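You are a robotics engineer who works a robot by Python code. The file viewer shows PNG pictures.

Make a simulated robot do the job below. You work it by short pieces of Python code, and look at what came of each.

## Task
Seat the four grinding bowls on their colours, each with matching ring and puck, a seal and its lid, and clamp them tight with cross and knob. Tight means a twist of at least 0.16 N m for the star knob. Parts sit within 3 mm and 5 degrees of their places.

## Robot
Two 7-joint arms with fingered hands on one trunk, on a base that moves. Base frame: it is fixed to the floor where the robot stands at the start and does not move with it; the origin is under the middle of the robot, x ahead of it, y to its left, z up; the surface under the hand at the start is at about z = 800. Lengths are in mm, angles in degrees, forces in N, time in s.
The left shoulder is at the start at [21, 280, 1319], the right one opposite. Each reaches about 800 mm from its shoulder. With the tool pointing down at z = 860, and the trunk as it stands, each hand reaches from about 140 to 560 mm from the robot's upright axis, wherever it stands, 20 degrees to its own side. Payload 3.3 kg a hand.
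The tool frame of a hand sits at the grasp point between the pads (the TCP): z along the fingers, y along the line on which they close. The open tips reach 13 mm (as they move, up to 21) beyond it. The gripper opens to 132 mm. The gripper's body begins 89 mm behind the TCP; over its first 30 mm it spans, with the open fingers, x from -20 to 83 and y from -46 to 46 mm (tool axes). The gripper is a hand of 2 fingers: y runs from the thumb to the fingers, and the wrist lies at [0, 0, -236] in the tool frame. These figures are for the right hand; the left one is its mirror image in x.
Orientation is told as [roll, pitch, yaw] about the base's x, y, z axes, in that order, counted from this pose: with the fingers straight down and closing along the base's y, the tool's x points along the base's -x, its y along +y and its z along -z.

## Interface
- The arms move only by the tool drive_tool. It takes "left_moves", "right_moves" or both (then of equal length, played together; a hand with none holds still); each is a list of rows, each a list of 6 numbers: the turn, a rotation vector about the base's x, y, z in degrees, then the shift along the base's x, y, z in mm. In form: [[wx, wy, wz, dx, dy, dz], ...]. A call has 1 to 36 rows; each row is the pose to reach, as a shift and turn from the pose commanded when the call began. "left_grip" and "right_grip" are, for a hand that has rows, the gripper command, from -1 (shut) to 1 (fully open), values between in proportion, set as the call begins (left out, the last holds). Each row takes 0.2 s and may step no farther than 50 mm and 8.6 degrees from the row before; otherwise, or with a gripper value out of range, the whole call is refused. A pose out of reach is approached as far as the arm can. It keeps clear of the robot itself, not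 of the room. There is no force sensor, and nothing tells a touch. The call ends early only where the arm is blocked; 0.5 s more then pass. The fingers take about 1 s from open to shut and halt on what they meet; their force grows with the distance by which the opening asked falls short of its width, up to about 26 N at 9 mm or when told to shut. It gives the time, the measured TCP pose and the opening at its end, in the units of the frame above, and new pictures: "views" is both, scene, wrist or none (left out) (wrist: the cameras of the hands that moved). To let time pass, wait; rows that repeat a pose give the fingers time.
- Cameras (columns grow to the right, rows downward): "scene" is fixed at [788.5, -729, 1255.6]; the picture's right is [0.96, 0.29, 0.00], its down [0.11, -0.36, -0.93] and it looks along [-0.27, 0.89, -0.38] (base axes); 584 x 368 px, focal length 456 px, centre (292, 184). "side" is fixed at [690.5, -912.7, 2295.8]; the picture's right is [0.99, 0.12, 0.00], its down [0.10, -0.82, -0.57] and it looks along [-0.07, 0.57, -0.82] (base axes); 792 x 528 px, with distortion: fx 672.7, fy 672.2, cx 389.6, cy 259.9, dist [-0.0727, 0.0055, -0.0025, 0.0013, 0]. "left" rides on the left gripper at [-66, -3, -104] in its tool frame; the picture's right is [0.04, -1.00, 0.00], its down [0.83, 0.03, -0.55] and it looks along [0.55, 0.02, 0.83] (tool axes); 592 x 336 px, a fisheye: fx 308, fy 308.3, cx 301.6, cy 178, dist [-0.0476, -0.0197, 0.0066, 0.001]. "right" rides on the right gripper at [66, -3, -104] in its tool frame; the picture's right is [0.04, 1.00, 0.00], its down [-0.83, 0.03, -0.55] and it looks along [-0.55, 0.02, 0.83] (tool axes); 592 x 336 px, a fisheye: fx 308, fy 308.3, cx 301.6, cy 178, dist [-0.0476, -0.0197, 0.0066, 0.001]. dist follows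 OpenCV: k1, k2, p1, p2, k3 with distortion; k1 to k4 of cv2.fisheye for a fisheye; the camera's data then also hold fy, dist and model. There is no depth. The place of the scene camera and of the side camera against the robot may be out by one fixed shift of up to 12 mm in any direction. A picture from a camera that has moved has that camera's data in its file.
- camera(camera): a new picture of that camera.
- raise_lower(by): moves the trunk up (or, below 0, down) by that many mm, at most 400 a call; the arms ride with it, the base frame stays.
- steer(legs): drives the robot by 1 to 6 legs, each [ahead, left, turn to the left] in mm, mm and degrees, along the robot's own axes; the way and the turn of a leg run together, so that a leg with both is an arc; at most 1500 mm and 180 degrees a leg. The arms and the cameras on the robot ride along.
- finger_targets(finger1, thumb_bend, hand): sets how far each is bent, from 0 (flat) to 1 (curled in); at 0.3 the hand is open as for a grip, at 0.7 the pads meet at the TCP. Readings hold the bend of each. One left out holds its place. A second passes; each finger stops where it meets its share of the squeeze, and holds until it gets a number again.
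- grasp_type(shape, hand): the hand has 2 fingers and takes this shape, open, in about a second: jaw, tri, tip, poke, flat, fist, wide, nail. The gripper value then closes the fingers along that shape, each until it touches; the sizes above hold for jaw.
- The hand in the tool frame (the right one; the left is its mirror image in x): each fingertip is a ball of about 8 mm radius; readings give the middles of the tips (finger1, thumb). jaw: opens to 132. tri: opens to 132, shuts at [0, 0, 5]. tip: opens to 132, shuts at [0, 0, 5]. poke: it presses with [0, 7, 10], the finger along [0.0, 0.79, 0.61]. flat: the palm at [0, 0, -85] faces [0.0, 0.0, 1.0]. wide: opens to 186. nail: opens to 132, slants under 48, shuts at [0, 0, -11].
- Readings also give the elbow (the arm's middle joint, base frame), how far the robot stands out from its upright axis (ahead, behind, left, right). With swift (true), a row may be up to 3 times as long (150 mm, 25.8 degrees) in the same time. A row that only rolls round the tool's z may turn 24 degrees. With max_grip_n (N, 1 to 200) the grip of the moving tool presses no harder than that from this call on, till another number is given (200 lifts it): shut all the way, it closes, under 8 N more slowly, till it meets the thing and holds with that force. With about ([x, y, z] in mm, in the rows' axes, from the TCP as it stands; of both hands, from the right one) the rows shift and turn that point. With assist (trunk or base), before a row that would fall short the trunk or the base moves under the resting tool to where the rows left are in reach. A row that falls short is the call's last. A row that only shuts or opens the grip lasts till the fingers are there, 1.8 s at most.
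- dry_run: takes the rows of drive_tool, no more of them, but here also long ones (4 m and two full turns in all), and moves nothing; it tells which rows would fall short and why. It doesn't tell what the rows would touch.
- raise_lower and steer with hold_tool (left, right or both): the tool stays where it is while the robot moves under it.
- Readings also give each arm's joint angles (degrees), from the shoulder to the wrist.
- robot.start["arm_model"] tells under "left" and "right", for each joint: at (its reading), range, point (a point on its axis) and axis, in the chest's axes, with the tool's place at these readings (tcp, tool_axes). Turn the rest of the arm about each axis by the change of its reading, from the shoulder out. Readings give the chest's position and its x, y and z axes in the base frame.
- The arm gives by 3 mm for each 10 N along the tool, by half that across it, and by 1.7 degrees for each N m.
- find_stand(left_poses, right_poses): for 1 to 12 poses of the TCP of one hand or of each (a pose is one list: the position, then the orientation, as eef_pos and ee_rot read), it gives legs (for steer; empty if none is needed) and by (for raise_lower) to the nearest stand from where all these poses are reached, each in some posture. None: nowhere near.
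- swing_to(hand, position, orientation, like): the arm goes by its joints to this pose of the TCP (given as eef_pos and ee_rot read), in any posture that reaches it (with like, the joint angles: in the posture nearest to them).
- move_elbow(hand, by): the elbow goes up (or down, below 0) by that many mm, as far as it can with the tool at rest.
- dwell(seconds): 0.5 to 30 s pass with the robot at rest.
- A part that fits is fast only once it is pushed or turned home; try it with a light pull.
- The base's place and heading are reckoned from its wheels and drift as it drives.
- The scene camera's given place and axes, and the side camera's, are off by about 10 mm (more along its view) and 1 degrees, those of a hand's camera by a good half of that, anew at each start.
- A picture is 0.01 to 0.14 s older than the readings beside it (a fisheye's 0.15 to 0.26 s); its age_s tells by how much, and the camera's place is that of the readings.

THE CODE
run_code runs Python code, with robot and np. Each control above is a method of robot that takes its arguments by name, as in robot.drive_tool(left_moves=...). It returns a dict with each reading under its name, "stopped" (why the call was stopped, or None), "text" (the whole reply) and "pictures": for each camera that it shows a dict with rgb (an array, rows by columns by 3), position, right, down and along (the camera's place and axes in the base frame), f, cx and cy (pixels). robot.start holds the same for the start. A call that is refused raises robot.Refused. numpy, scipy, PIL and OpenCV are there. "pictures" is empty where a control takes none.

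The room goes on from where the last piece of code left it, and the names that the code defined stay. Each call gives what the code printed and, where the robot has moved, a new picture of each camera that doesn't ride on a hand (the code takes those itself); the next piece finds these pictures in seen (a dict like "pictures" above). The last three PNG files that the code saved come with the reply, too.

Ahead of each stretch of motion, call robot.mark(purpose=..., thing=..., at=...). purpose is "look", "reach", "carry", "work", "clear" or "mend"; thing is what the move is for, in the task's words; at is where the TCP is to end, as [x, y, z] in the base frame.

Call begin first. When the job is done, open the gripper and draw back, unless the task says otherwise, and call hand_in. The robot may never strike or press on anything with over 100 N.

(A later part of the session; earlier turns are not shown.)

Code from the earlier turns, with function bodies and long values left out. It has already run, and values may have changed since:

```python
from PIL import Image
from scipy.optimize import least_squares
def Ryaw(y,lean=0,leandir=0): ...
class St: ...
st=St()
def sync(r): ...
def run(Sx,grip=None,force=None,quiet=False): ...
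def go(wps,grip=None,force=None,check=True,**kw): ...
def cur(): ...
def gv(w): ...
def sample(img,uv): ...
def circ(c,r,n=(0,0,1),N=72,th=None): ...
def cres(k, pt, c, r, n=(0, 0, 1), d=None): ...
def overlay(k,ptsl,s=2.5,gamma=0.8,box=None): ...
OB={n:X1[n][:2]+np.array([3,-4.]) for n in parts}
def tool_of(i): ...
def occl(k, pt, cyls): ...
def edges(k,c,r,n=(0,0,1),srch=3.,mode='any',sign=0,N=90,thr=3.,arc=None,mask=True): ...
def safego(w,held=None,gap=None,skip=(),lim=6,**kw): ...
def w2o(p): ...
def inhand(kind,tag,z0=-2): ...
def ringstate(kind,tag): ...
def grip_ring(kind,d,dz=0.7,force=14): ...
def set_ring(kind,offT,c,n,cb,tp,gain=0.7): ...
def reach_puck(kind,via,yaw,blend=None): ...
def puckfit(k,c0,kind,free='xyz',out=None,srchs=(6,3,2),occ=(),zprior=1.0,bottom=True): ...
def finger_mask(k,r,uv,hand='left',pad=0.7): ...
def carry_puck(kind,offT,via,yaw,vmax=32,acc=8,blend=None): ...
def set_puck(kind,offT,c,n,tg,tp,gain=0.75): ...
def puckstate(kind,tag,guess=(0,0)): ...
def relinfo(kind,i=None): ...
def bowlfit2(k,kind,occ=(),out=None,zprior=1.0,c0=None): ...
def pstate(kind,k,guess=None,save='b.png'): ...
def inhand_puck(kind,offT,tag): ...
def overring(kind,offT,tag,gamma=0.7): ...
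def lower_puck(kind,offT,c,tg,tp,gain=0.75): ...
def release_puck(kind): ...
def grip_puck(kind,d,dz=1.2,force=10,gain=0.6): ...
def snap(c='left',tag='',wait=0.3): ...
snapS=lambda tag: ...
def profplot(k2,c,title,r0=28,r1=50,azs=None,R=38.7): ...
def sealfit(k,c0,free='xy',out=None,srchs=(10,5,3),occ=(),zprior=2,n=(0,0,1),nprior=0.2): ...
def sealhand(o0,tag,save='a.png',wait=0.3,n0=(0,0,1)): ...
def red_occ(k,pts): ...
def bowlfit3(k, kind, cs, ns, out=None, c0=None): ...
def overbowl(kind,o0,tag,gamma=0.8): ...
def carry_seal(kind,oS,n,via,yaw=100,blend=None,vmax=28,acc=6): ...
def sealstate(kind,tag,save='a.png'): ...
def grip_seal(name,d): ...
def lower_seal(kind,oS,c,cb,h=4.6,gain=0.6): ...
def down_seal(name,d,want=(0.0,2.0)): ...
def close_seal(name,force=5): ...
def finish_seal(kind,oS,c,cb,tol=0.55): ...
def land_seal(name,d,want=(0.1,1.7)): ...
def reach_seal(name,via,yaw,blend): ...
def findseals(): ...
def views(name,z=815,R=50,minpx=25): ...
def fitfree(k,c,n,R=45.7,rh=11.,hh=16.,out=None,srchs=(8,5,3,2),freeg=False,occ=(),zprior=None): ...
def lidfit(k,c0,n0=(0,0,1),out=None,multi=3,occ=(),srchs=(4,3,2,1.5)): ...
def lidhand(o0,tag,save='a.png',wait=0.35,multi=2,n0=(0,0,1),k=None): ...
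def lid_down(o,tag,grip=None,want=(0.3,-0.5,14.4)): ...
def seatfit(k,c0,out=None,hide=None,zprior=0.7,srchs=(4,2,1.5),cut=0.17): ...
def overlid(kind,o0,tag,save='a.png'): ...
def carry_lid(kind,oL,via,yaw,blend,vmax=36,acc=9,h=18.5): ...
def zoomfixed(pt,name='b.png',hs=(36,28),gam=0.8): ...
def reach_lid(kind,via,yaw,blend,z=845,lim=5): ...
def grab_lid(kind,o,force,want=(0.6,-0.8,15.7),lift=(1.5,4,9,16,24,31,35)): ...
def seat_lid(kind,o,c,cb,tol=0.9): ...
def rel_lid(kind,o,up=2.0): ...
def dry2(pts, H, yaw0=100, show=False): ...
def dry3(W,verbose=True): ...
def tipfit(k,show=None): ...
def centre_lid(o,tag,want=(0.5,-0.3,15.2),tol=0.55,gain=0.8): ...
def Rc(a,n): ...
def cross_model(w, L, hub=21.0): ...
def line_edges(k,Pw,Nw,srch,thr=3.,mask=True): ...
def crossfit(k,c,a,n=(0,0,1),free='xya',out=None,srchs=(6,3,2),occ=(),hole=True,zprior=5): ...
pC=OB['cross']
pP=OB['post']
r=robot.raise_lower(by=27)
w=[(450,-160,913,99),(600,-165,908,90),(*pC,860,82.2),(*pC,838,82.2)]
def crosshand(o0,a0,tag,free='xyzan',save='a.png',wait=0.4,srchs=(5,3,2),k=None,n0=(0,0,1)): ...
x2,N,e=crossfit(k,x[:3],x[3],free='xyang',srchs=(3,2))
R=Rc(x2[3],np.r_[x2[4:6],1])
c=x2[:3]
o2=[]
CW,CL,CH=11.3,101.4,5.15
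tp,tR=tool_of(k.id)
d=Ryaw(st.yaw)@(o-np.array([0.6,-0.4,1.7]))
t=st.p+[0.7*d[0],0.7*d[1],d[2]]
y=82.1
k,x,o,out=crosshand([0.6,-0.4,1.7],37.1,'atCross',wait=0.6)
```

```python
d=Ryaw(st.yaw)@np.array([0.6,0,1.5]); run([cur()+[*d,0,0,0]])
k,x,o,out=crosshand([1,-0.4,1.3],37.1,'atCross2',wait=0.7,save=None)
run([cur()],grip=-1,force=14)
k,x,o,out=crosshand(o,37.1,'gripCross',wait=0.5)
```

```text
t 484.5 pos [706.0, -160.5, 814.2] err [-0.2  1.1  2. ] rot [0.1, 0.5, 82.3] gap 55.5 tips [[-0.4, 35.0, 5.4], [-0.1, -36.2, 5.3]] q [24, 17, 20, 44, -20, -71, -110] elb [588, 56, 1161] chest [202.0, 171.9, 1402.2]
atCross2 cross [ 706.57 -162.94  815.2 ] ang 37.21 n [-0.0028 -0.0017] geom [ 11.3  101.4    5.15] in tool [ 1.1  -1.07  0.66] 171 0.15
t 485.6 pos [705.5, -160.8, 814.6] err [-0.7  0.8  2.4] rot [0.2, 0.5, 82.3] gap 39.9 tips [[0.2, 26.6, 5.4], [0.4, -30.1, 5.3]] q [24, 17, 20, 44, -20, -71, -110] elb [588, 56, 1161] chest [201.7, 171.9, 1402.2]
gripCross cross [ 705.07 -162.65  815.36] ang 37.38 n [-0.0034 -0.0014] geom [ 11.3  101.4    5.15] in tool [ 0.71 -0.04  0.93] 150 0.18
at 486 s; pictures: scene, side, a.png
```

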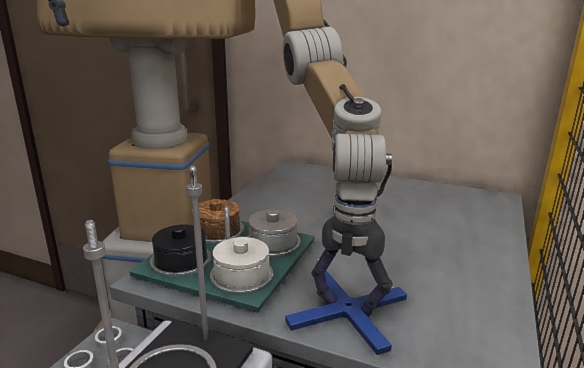

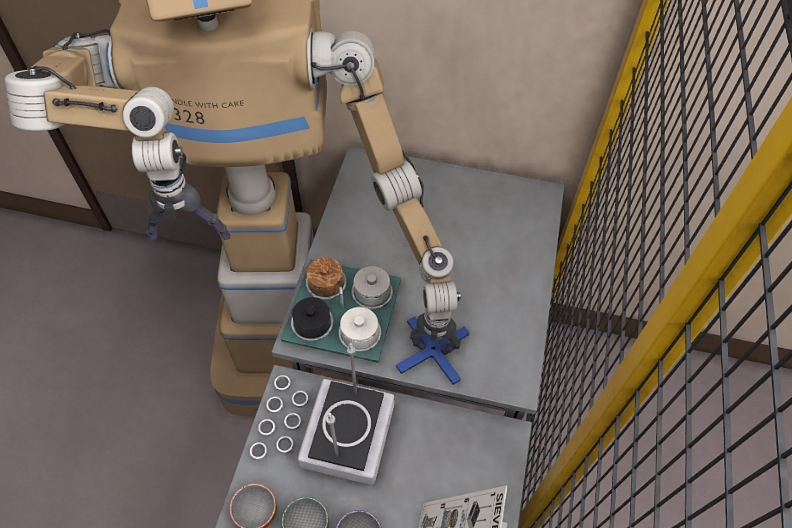

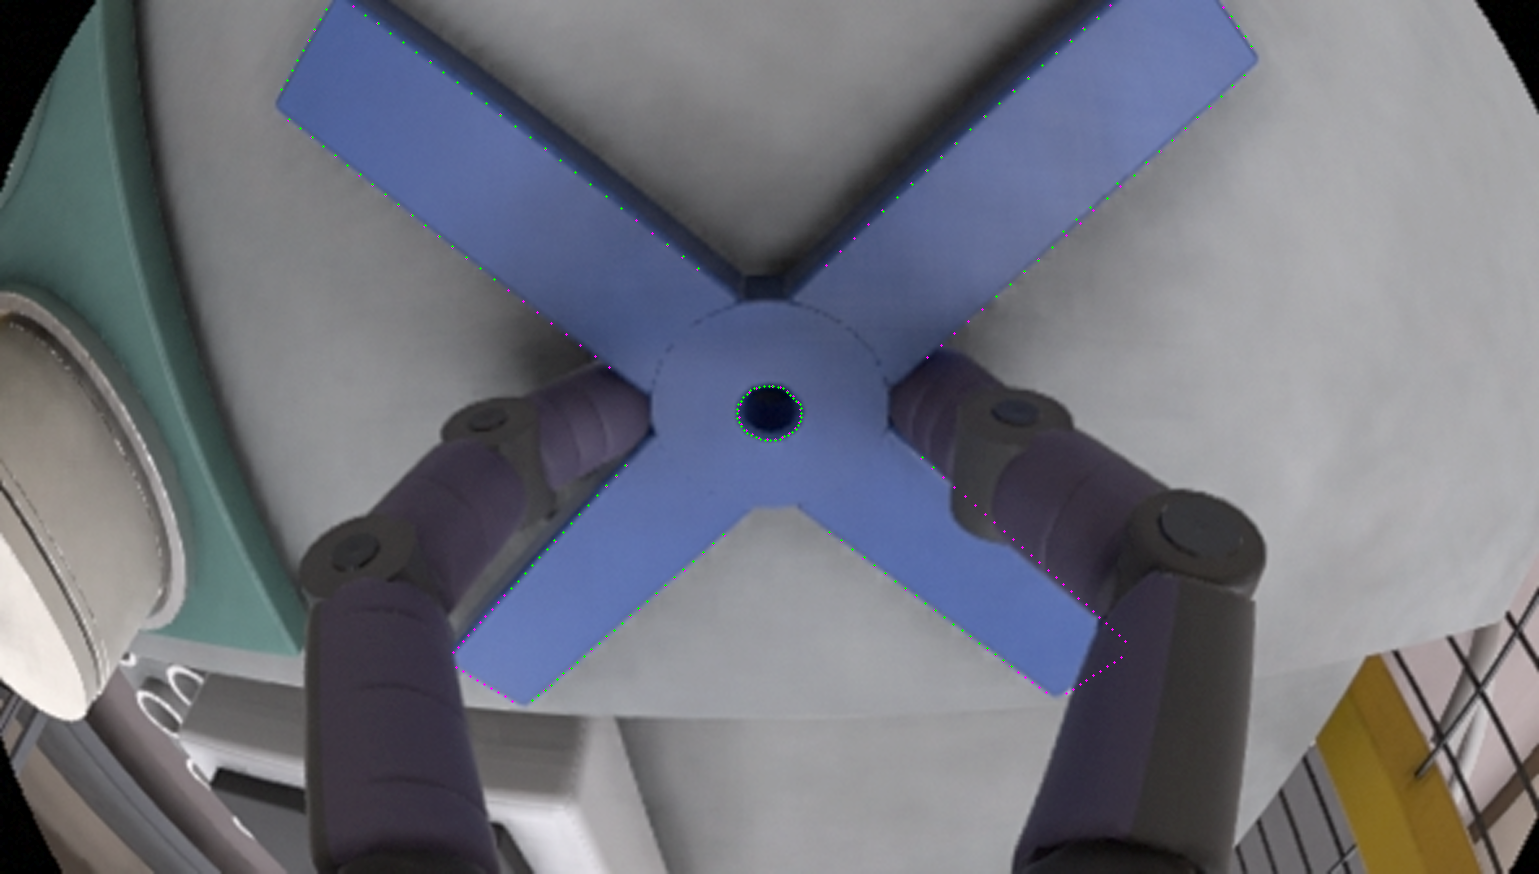

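```python
robot.mark(purpose='carry',thing='cross',at=[*pP,896])
run([cur()+[0,0,z_,0,0,0] for z_ in (1.5,4,8,14,20,24)])
k,x,o,out=crosshand(o,37.3,'liftCross',wait=0.5); oC=o
```

```text
t 487.2 pos [705.0, -161.8, 838.7] err [-1.2 -0.2  2.5] rot [0.1, 0.6, 82.4] gap 36.4 tips [[-0.5, 24.1, 5.7], [0.0, -27.1, 3.7]] q [22, 15, 24, 54, -24, -78, -108] elb [578, 70, 1154] chest [202.4, 171.5, 1402.1]
liftCross cross [ 704.94 -161.74  837.29] ang 37.53 n [-0.0054 -0.0078] geom [ 11.3  101.4    5.15] in tool [ 0.63 -0.99  0.94] 151 0.14
at 487 s; pictures: scene, side, a.png
```

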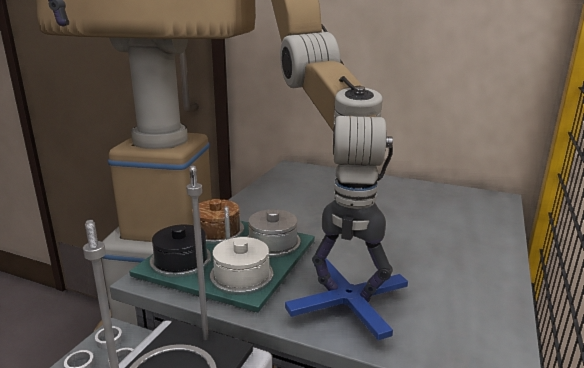

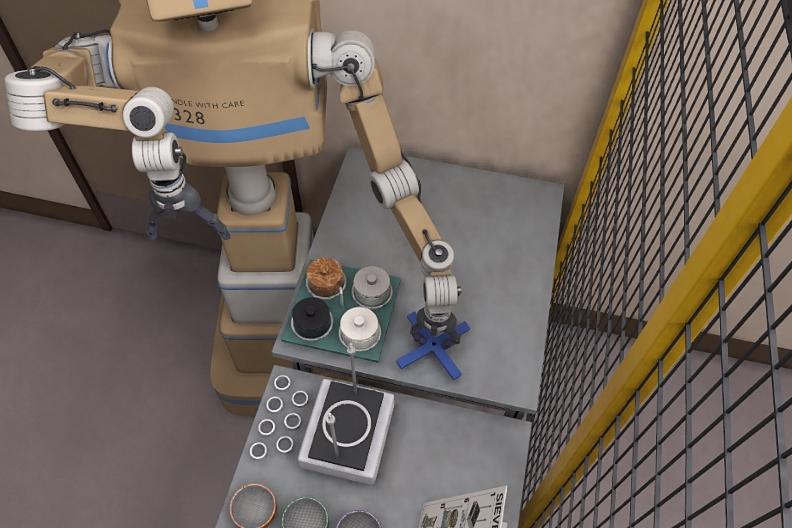

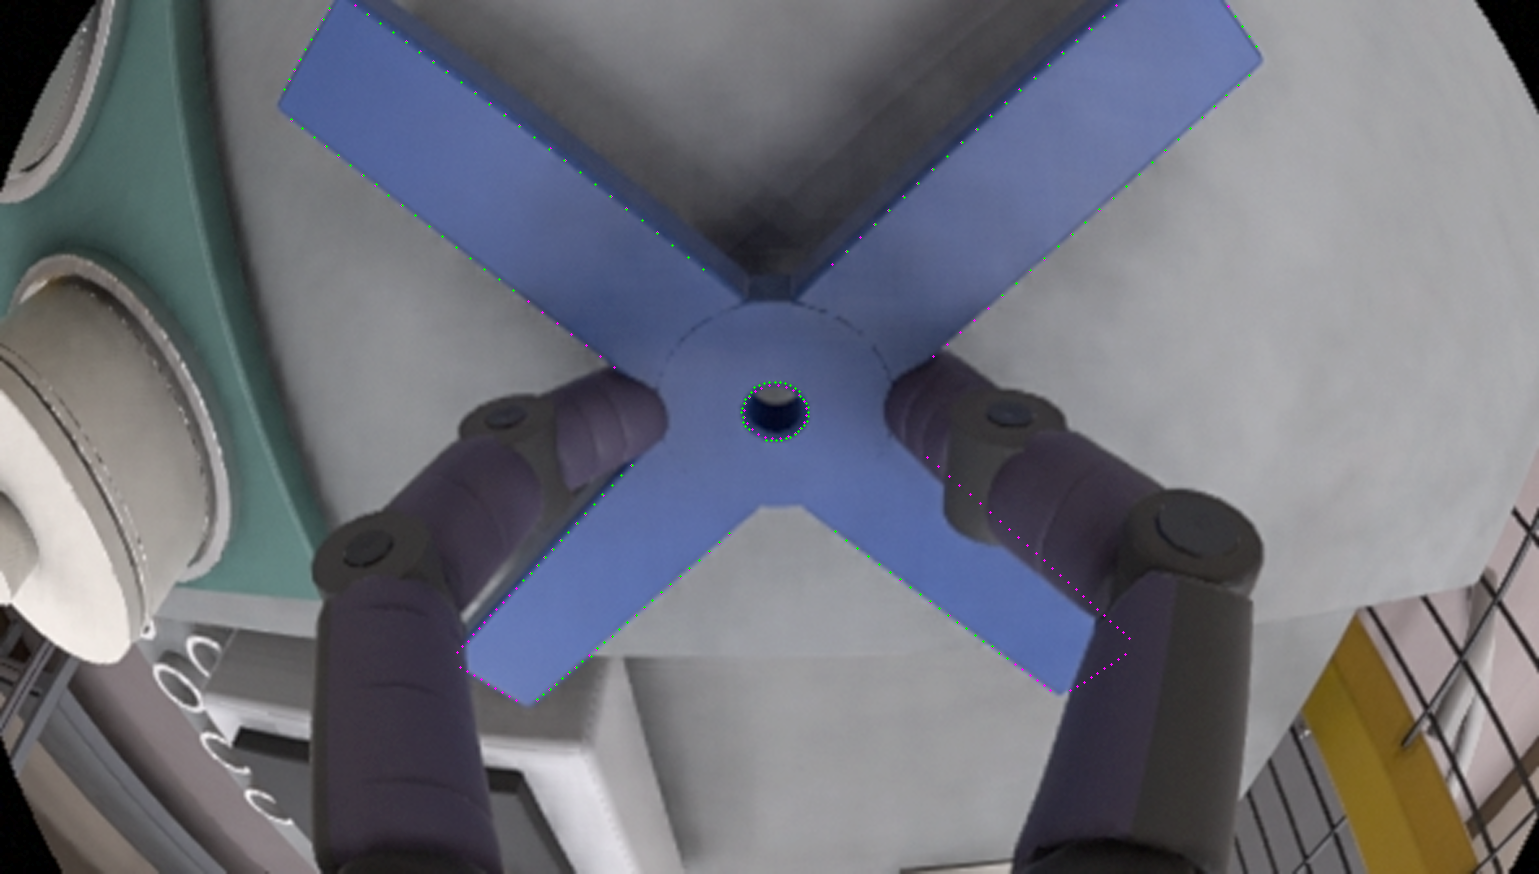

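```python
y=81.8; u=np.array([np.cos(np.radians(82)),np.sin(np.radians(82))]); s1=pP-28*u
w=[(700,-155,890,y),(660,-135,930,y),(520,-108,932,y),(*s1,927,y)]
go(w,vmax=28,acc=6,blend=[30,40,40])
k,x,o,out=crosshand(oC,37.2,'crossStop1',wait=0.5); kS1=k
```

```text
t 491.3 pos [463.3, -96.4, 927.1] err [-1.6  0.5  0.1] rot [0.1, 0.2, 81.8] gap 36.5 tips [[-0.5, 24.1, 5.7], [-0.4, -26.4, 3.9]] q [-2, -10, 7, 110, -32, -109, -81] elb [431, 164, 1117] chest [201.5, 170.8, 1401.4]
crossStop1 cross [465.11 -97.18 927.45] ang 37.22 n [ 0.0001 -0.015 ] geom [ 11.3  101.4    5.15] in tool [ 0.91 -1.19  1.26] 135 0.27
at 491 s; pictures: scene, side, a.png
```

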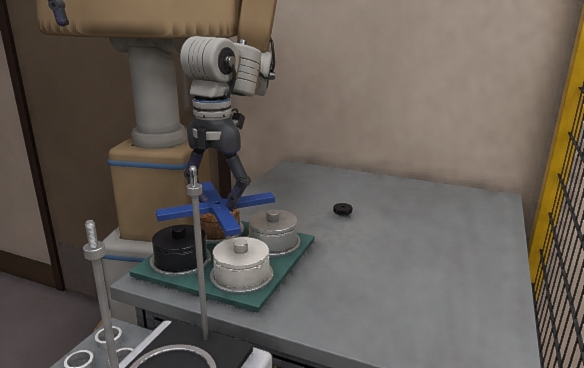

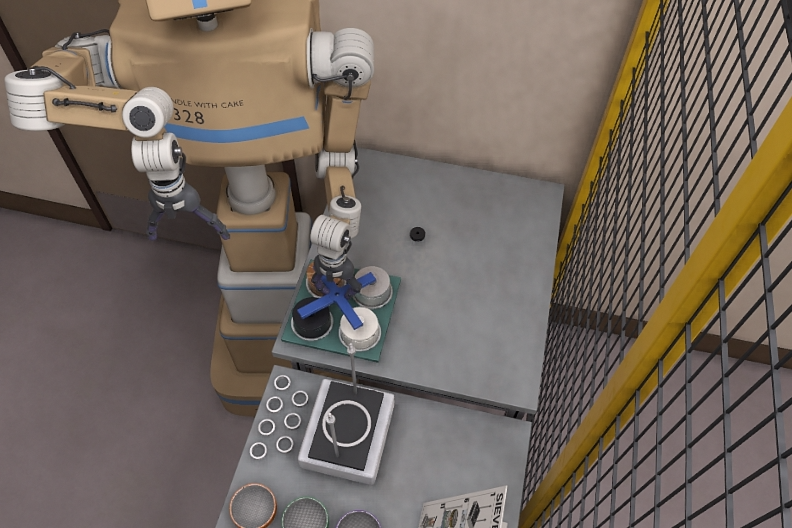

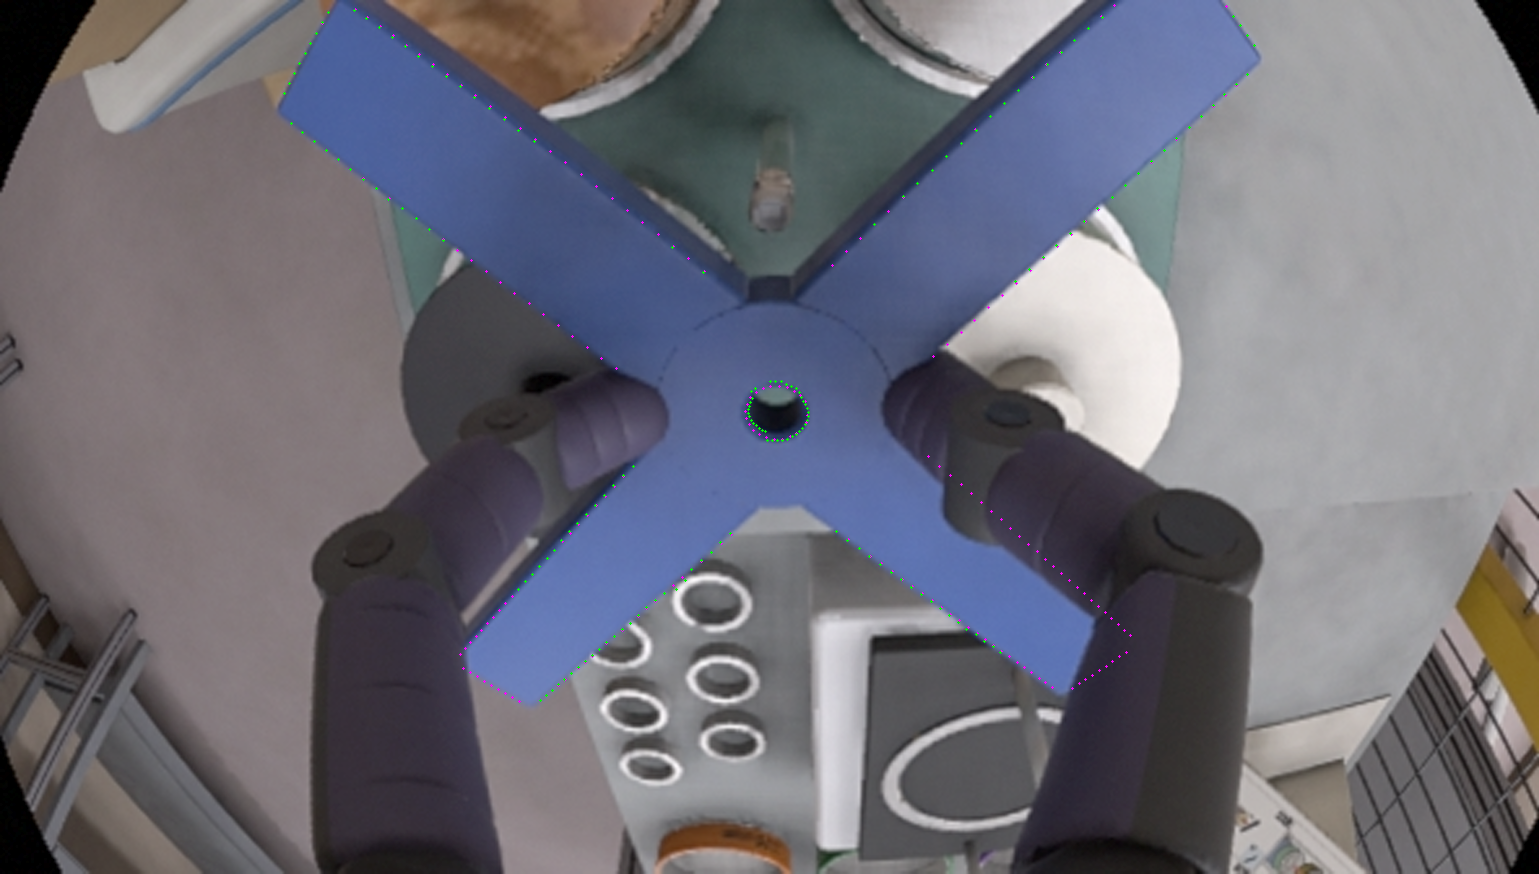

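```python
def cross_hides(k,pt,x,pad=1.5):
    R=Rc(x[3],np.r_[x[4:6],1]); d=k.ray(pt); bad=np.zeros(len(pt),bool)
    for dz in (0,-6,-12):
        c=x[:3]+dz*R[:,2]; t=((c-k.t)@R[:,2])/(d@R[:,2]); q=np.abs(((k.t+t[:,None]*d-c)@R)[:,:2])
        bad|=((q.min(1)<CW+0.4+pad)&(q.max(1)<CL+0.4+pad))|(np.linalg.norm(q,axis=1)<20+pad)
    return bad
# post top: rim of the chamfer (far half) and the shaft's two sides
def postfit(k,c0,zt=908.5,out=None):
    c=np.r_[c0,zt]; up_=np.array([0,0,1.])
    for s in (4,2,1.2):
        p=edges(k,c-[0,0,0.9],3.9,srch=s,N=40,arc=('far',0.05),thr=1.5); d=k.ray(p)
        c[:2]=least_squares(lambda x: cres(k,p,np.r_[x,zt-0.9],3.9,up_,d=d)/0.2,c[:2],loss='cauchy').x
    if out is not None: out+=[(k.proj(circ(c-[0,0,0.9],3.9,N=20)),(255,0,255)),(p,(0,255,0)),(k.proj(circ(np.r_[c[:2],816.6],3.9,N=20)),(255,255,0)),(k.proj(circ(np.r_[c[:2],885],3.9,N=20)),(0,255,255))]
    return c
k=kS1; o2=[]; cP=postfit(k,pP+[0,1],out=o2); print('post',cP, 'post-cross',cP-x[:3])
Image.fromarray(overlay(k,o2,s=18,box=(275,35,320,100),gamma=0.6)).save('a.png')
LC={}; o3=[]
for kind in 'ASNZ':
    c=np.r_[OB['bowl'+kind+'_p'],866.0]
    for s in (5,3,1.5):
        p=edges(k,c,46.0,srch=s,N=180,thr=3,arc=('far',0.02)); p=p[~cross_hides(k,p,x)]
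        if len(p)<6: break
        d=k.ray(p); c[:2]=least_squares(lambda q: np.r_[cres(k,p,np.r_[q,866.0],46.0,np.array([0,0,1.]),d=d)/0.25,(q-OB['bowl'+kind+'_p'])/2],c[:2],loss='cauchy').x
    LC[kind]=c; print(kind,c.round(2),len(p)); o3+=[(k.proj(circ(c,46,N=60)),(255,0,255)),(p,(0,255,0))]
Image.fromarray(overlay(k,o3,s=4,box=(130,0,470,220))).save('b.png')
```

```text
post [469.76599028 -68.58823555 908.5       ] post-cross [  4.65138804  28.59096423 -18.94594913]
A [415.8   1.  866. ] 4
S [538.3 -15.6 866. ] 5
N [ 400.35 -121.12  866.  ] 34
Z [ 520.89 -137.91  866.  ] 37
at 491 s; pictures: a.png, b.png
```

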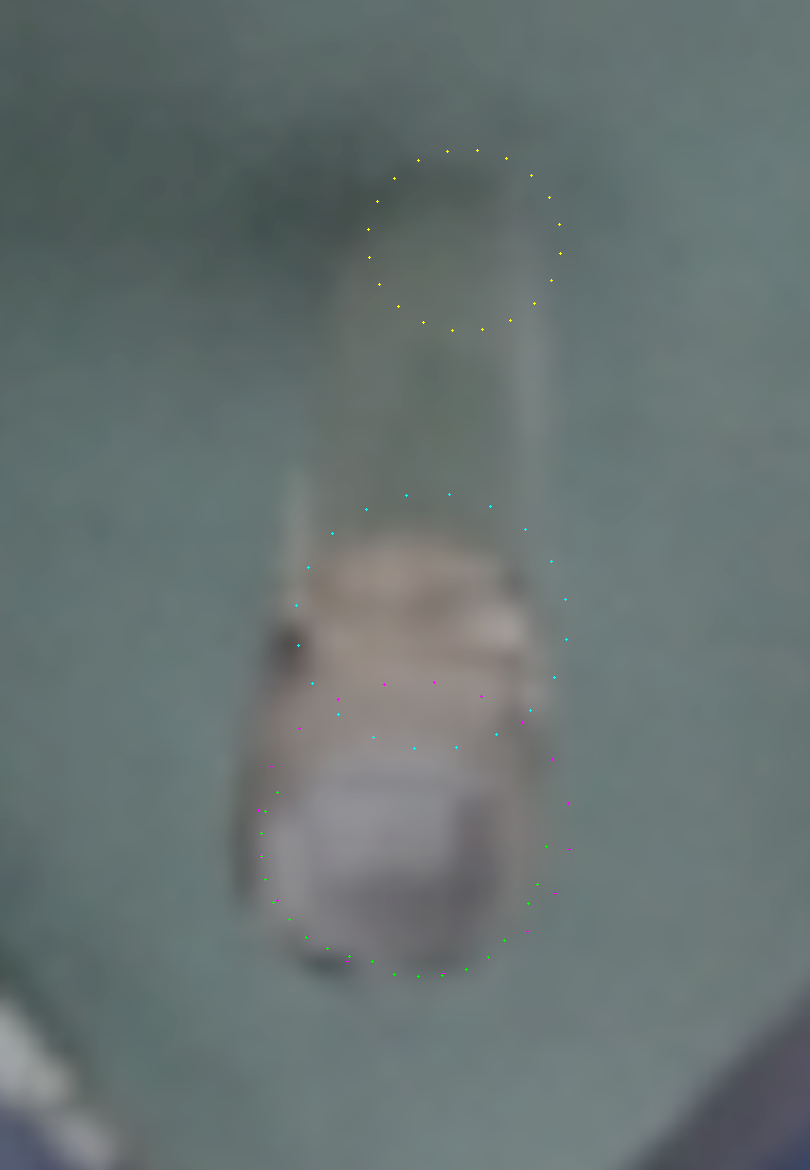

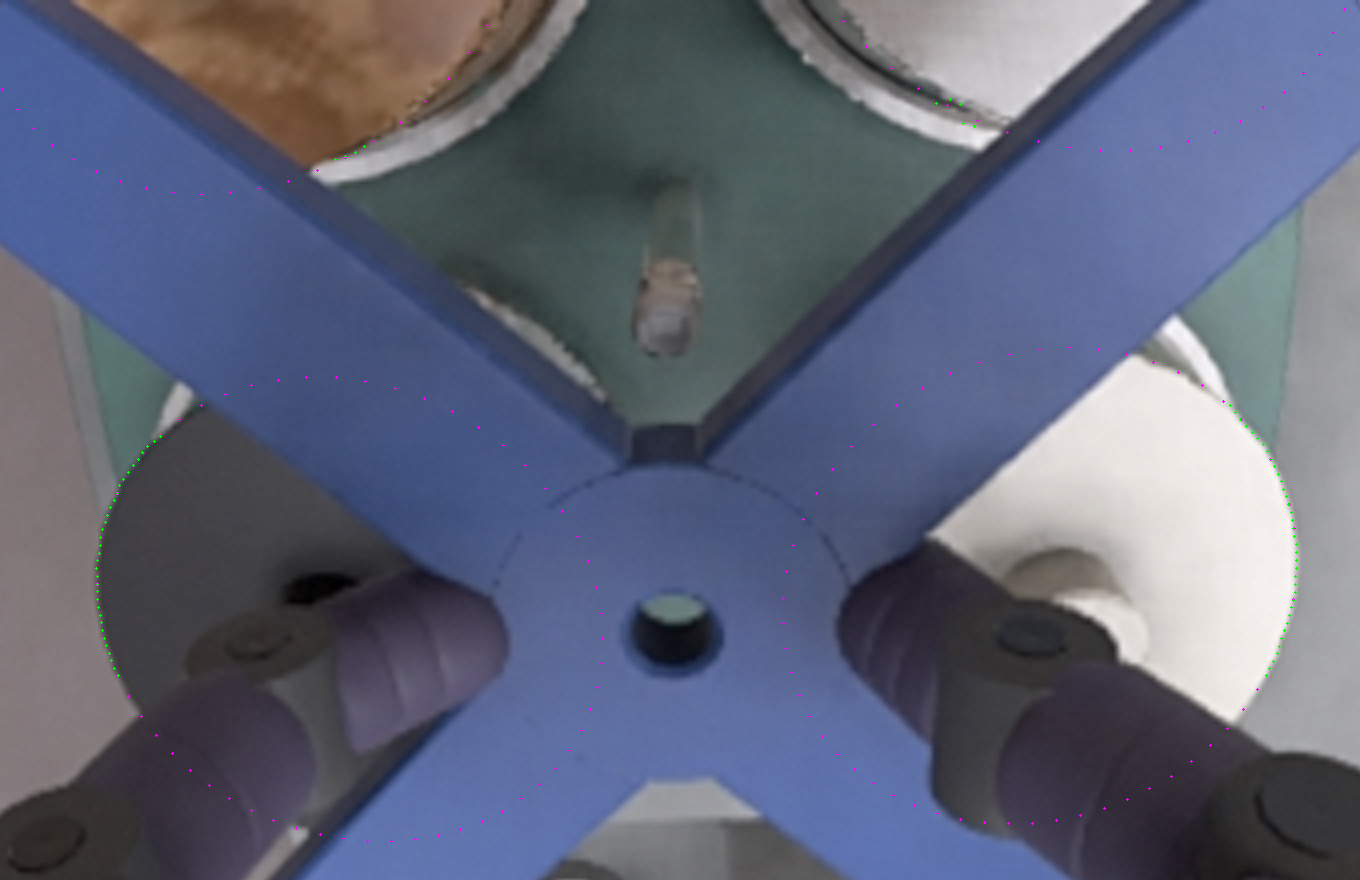

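```python
DZ=-1.5
cP=postfit(kS1,pP+[0,1],zt=908.5+DZ); cP[:2]-=0.5*np.array([np.cos(np.radians(-8)),np.sin(np.radians(-8))]); print('post',cP)
up_=np.array([0,0,1.])
FE=[('lidN',np.r_[OB['bowlN_p'],866+DZ],46.2,dict(thr=3,arc=('far',0.02))),('lidZ',np.r_[OB['bowlZ_p'],866+DZ],46.2,dict(thr=3,arc=('far',0.02),sign=-1))]+[('seat'+q,np.r_[OB['bowl'+q+'_p'],823.4+DZ],52.8,dict(thr=4,sign=-1)) for q in 'ASNZ']
def fe_pts(k,f,c,s,x):
    nm,_,r,kw=f; p=edges(k,c,r,srch=s,N=200,**kw)
    if len(p) and x is not None: p=p[~cross_hides(k,p,x)]
    if len(p) and nm.startswith('seat'): p=p[~occl(k,p,[(OB['bowl'+q+'_p']+c[:2]-f[1][:2],48.5,826,867) for q in 'ASNZ'])]
    return p
REF=[]; o3=[]
for f in FE:
    c=f[1].copy()
    for s in (4,2,1.5):
        p=fe_pts(kS1,f,c,s,x)
        if len(p)<8: break
        d=kS1.ray(p); c[:2]=least_squares(lambda q: np.r_[cres(kS1,p,np.r_[q,c[2]],f[2],up_,d=d)/0.25,(q-f[1][:2])/1.0],c[:2],loss='cauchy').x
    print(f[0],(c-f[1]).round(2),len(p))
    if len(p)>=8: REF.append((f[0],c,f[2],f[3])); o3+=[(p,(0,255,0))]
def assembly(k,x,out=None,srchs=(5,3,1.5)):
    t=np.zeros(3)
    for s in srchs:
        P=[fe_pts(k,f,f[1]+t,s,x) for f in REF]; D=[k.ray(p) if len(p) else None for p in P]
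        rr=lambda t: np.concatenate([cres(k,p,f[1]+t,f[2],up_,d=d) for f,p,d in zip(REF,P,D) if len(p)])
        t=least_squares(lambda t: np.r_[rr(t)/0.25,t/5],t,loss='cauchy').x
    if out is not None: out+=[(p,(255,255,0)) for p in P]
    return t,[len(p) for p in P],round(float(np.median(np.abs(rr(t)))*1.48),2)
def overpost(tag,save='a.png',wait=0.6):
    k,x,o,out=crosshand(oC,37.2,tag,wait=wait,save=None); t,N,e=assembly(k,x,out); n=np.r_[x[4:6],1]; hb=x[:3]-12*n; P=cP+t
    print('shift',t.round(2),N,e,'post top - hole bottom',(P-hb).round(2))
    out+=[(k.proj(circ(P-[0,0,dz],3.9,N=16)),(255,0,0)) for dz in (1,60,91.9)]
    Image.fromarray(overlay(k,out,s=4,box=(110,0,490,230))).save(save)
    Image.fromarray(overlay(k,out[-3:],s=11,box=(270,60,330,185),gamma=0.6)).save('c.png'); zoomfixed([*pP,895])
    return k,x,P-hb
d=cP-(x[:3]-12*np.r_[x[4:6],1]); print(d)
go([(st.p[0]+d[0],st.p[1]+d[1],st.p[2]+d[2]+3.5,st.yaw)],vmax=9,acc=3,vend=1.5)
k,x,d=overpost('crossOver1')
```

```text
post [469.10918997 -68.95678293 907.        ]
lidN [ 1.11 -0.25  0.  ] 37
lidZ [0.44 0.   0.  ] 40
seatA [0.68 0.01 0.  ] 33
seatS [ 0.61 -0.71  0.  ] 27
seatN [0. 0. 0.] 7
seatZ [ 0.58 -0.16  0.  ] 9
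[ 3.99613728 28.04216784 -8.44594913]
t 492.8 pos [467.5, -67.5, 924.8] err [-1.4  1.4  2.7] rot [0.1, 0.2, 81.8] gap 36.5 tips [[-0.5, 24.1, 5.7], [-0.4, -26.4, 3.9]] q [-8, -11, 8, 115, -33, -108, -83] elb [428, 190, 1113] chest [201.6, 171.1, 1401.4]
crossOver1 cross [469.14 -69.27 923.54] ang 37.27 n [-0.0046 -0.0145] geom [ 11.3  101.4    5.15] in tool [ 0.93 -0.97  1.15] 134 0.22
shift [0.   1.39 0.52] [32, 23, 35, 31, 29] 0.29 post top - hole bottom [-0.09  1.52 -4.02]
at 493 s; pictures: scene, side, a.png, c.png, b.png
```

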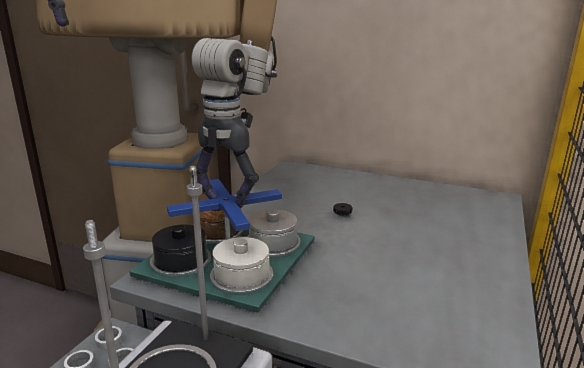

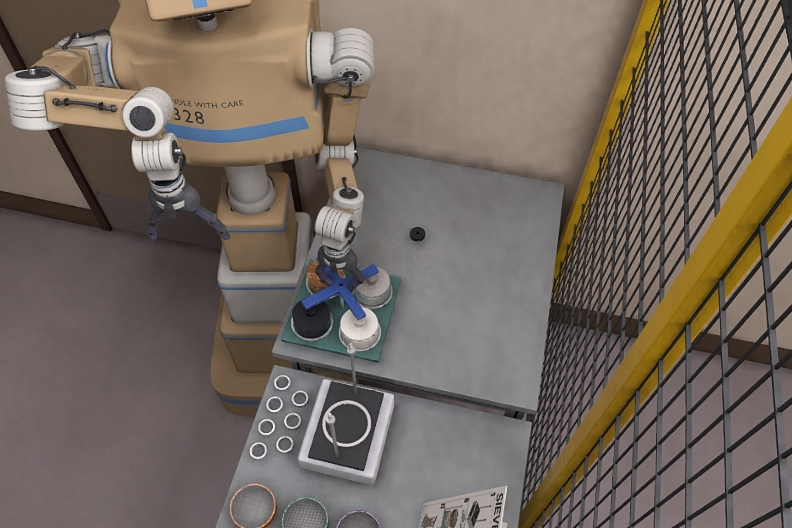

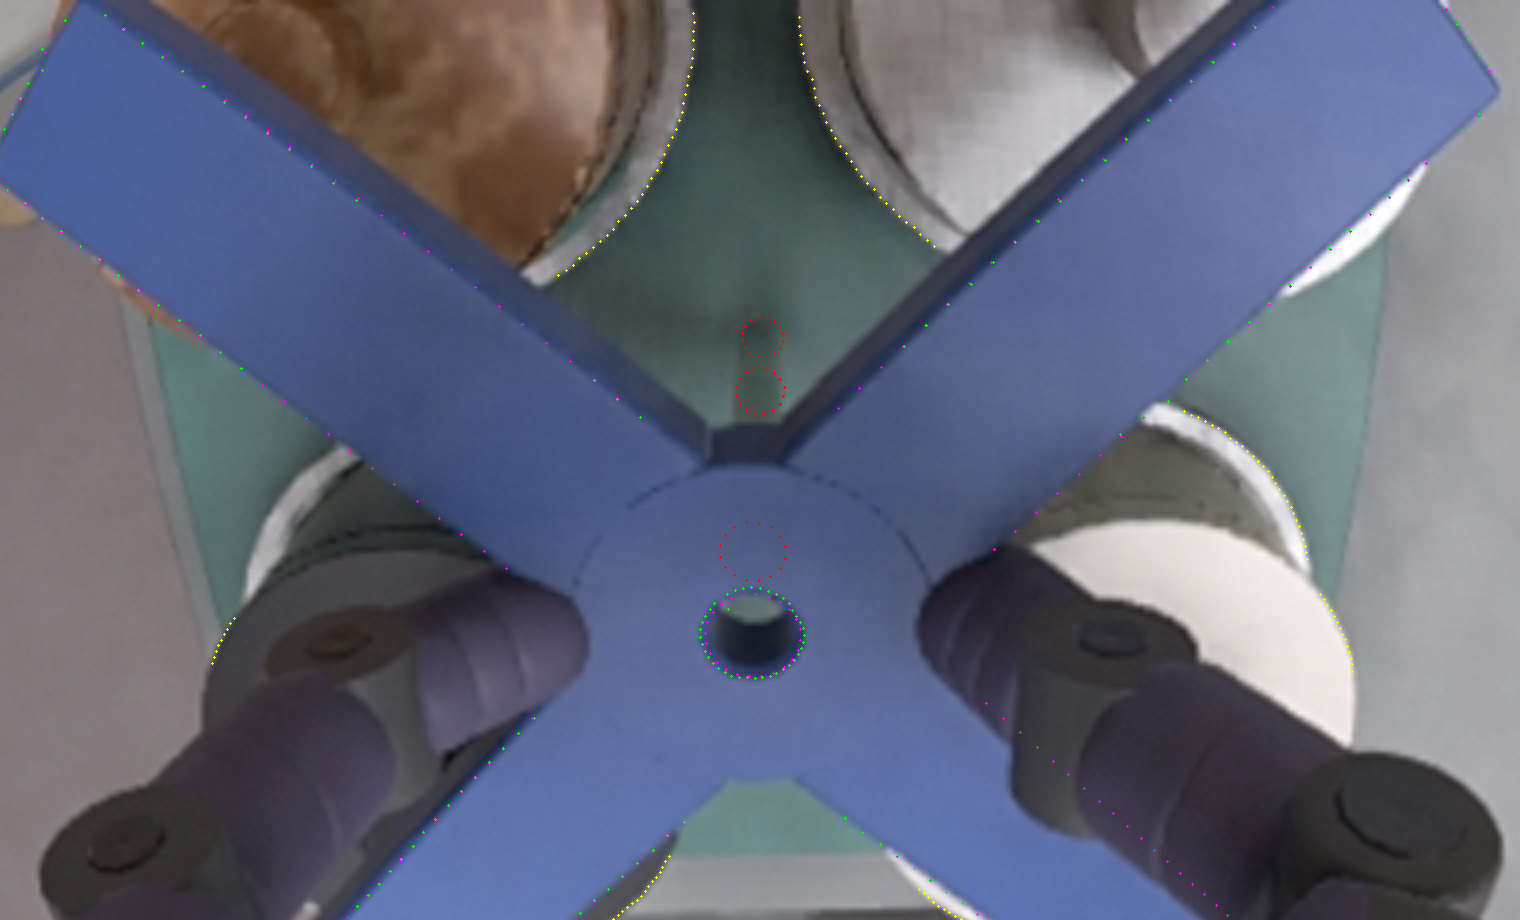

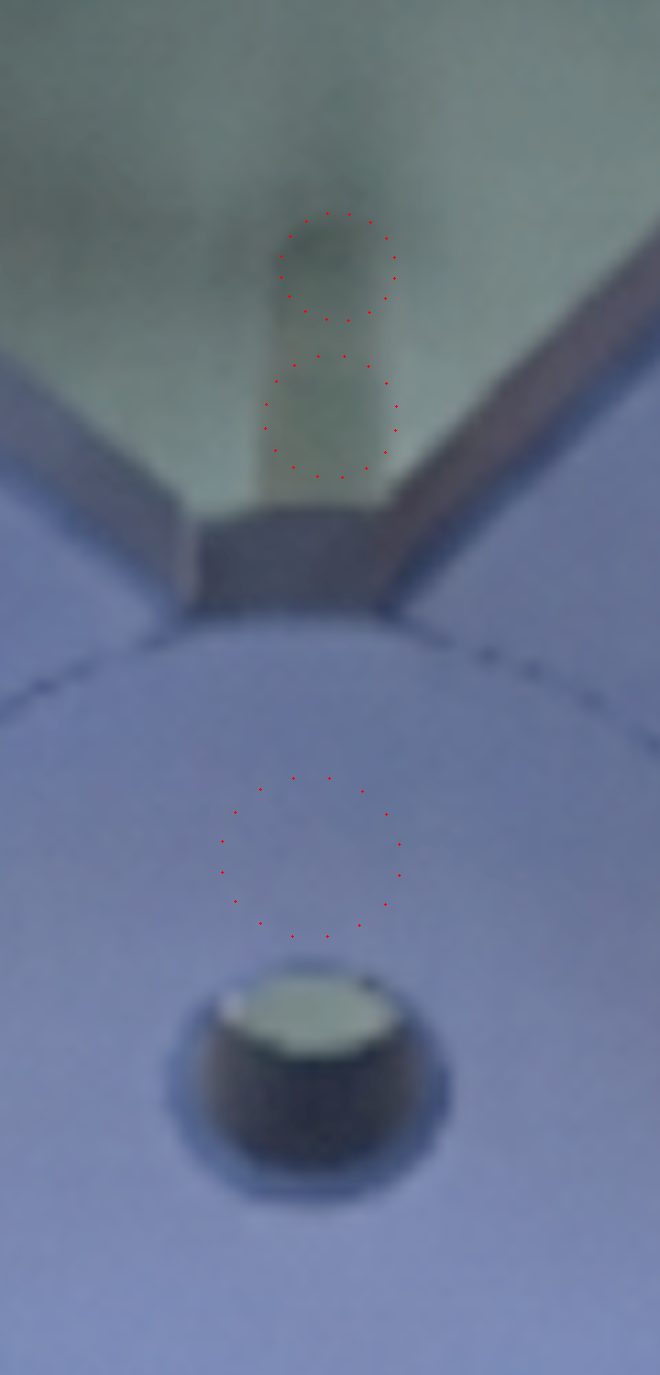

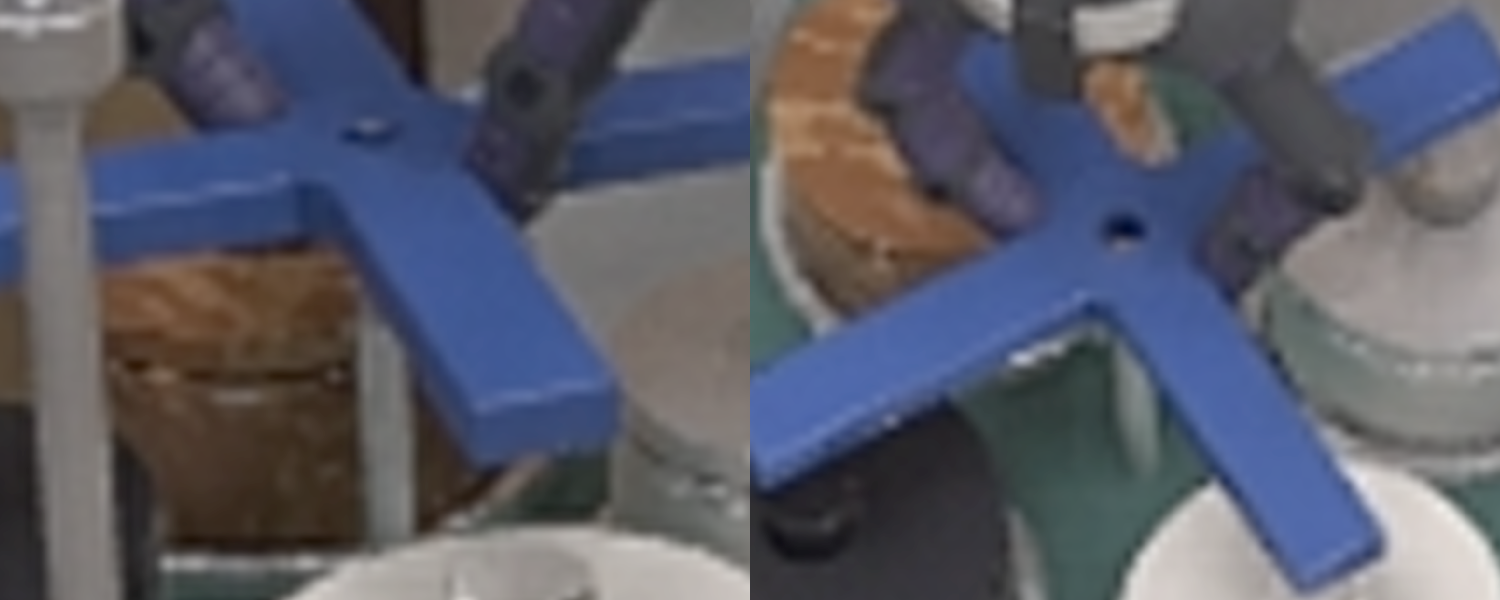

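```python
run([cur()+[-0.15,0.8,-1.3,0,0,0],cur()+[-0.2,1.2,-2.8,0,0,0]])
k,x,d=overpost('crossOver2')
```

```text
t 493.5 pos [468.9, -68.4, 920.7] err [ 0.2 -0.7  1.4] rot [0.1, 0.2, 81.8] gap 36.5 tips [[-0.5, 24.1, 5.7], [-0.4, -26.4, 3.9]] q [-8, -11, 8, 114, -33, -107, -82] elb [427, 190, 1112] chest [201.6, 171.1, 1401.4]
crossOver2 cross [468.   -69.6  920.66] ang 37.27 n [-0.0033 -0.01  ] geom [ 11.3  101.4    5.15] in tool [ 0.97 -0.96  1.2 ] 137 0.2
shift [-1.06 -0.53  0.1 ] [37, 32, 35, 30, 31] 0.29 post top - hole bottom [ 0.01 -0.01 -1.56]
at 494 s; pictures: scene, side, a.png, c.png, b.png
```

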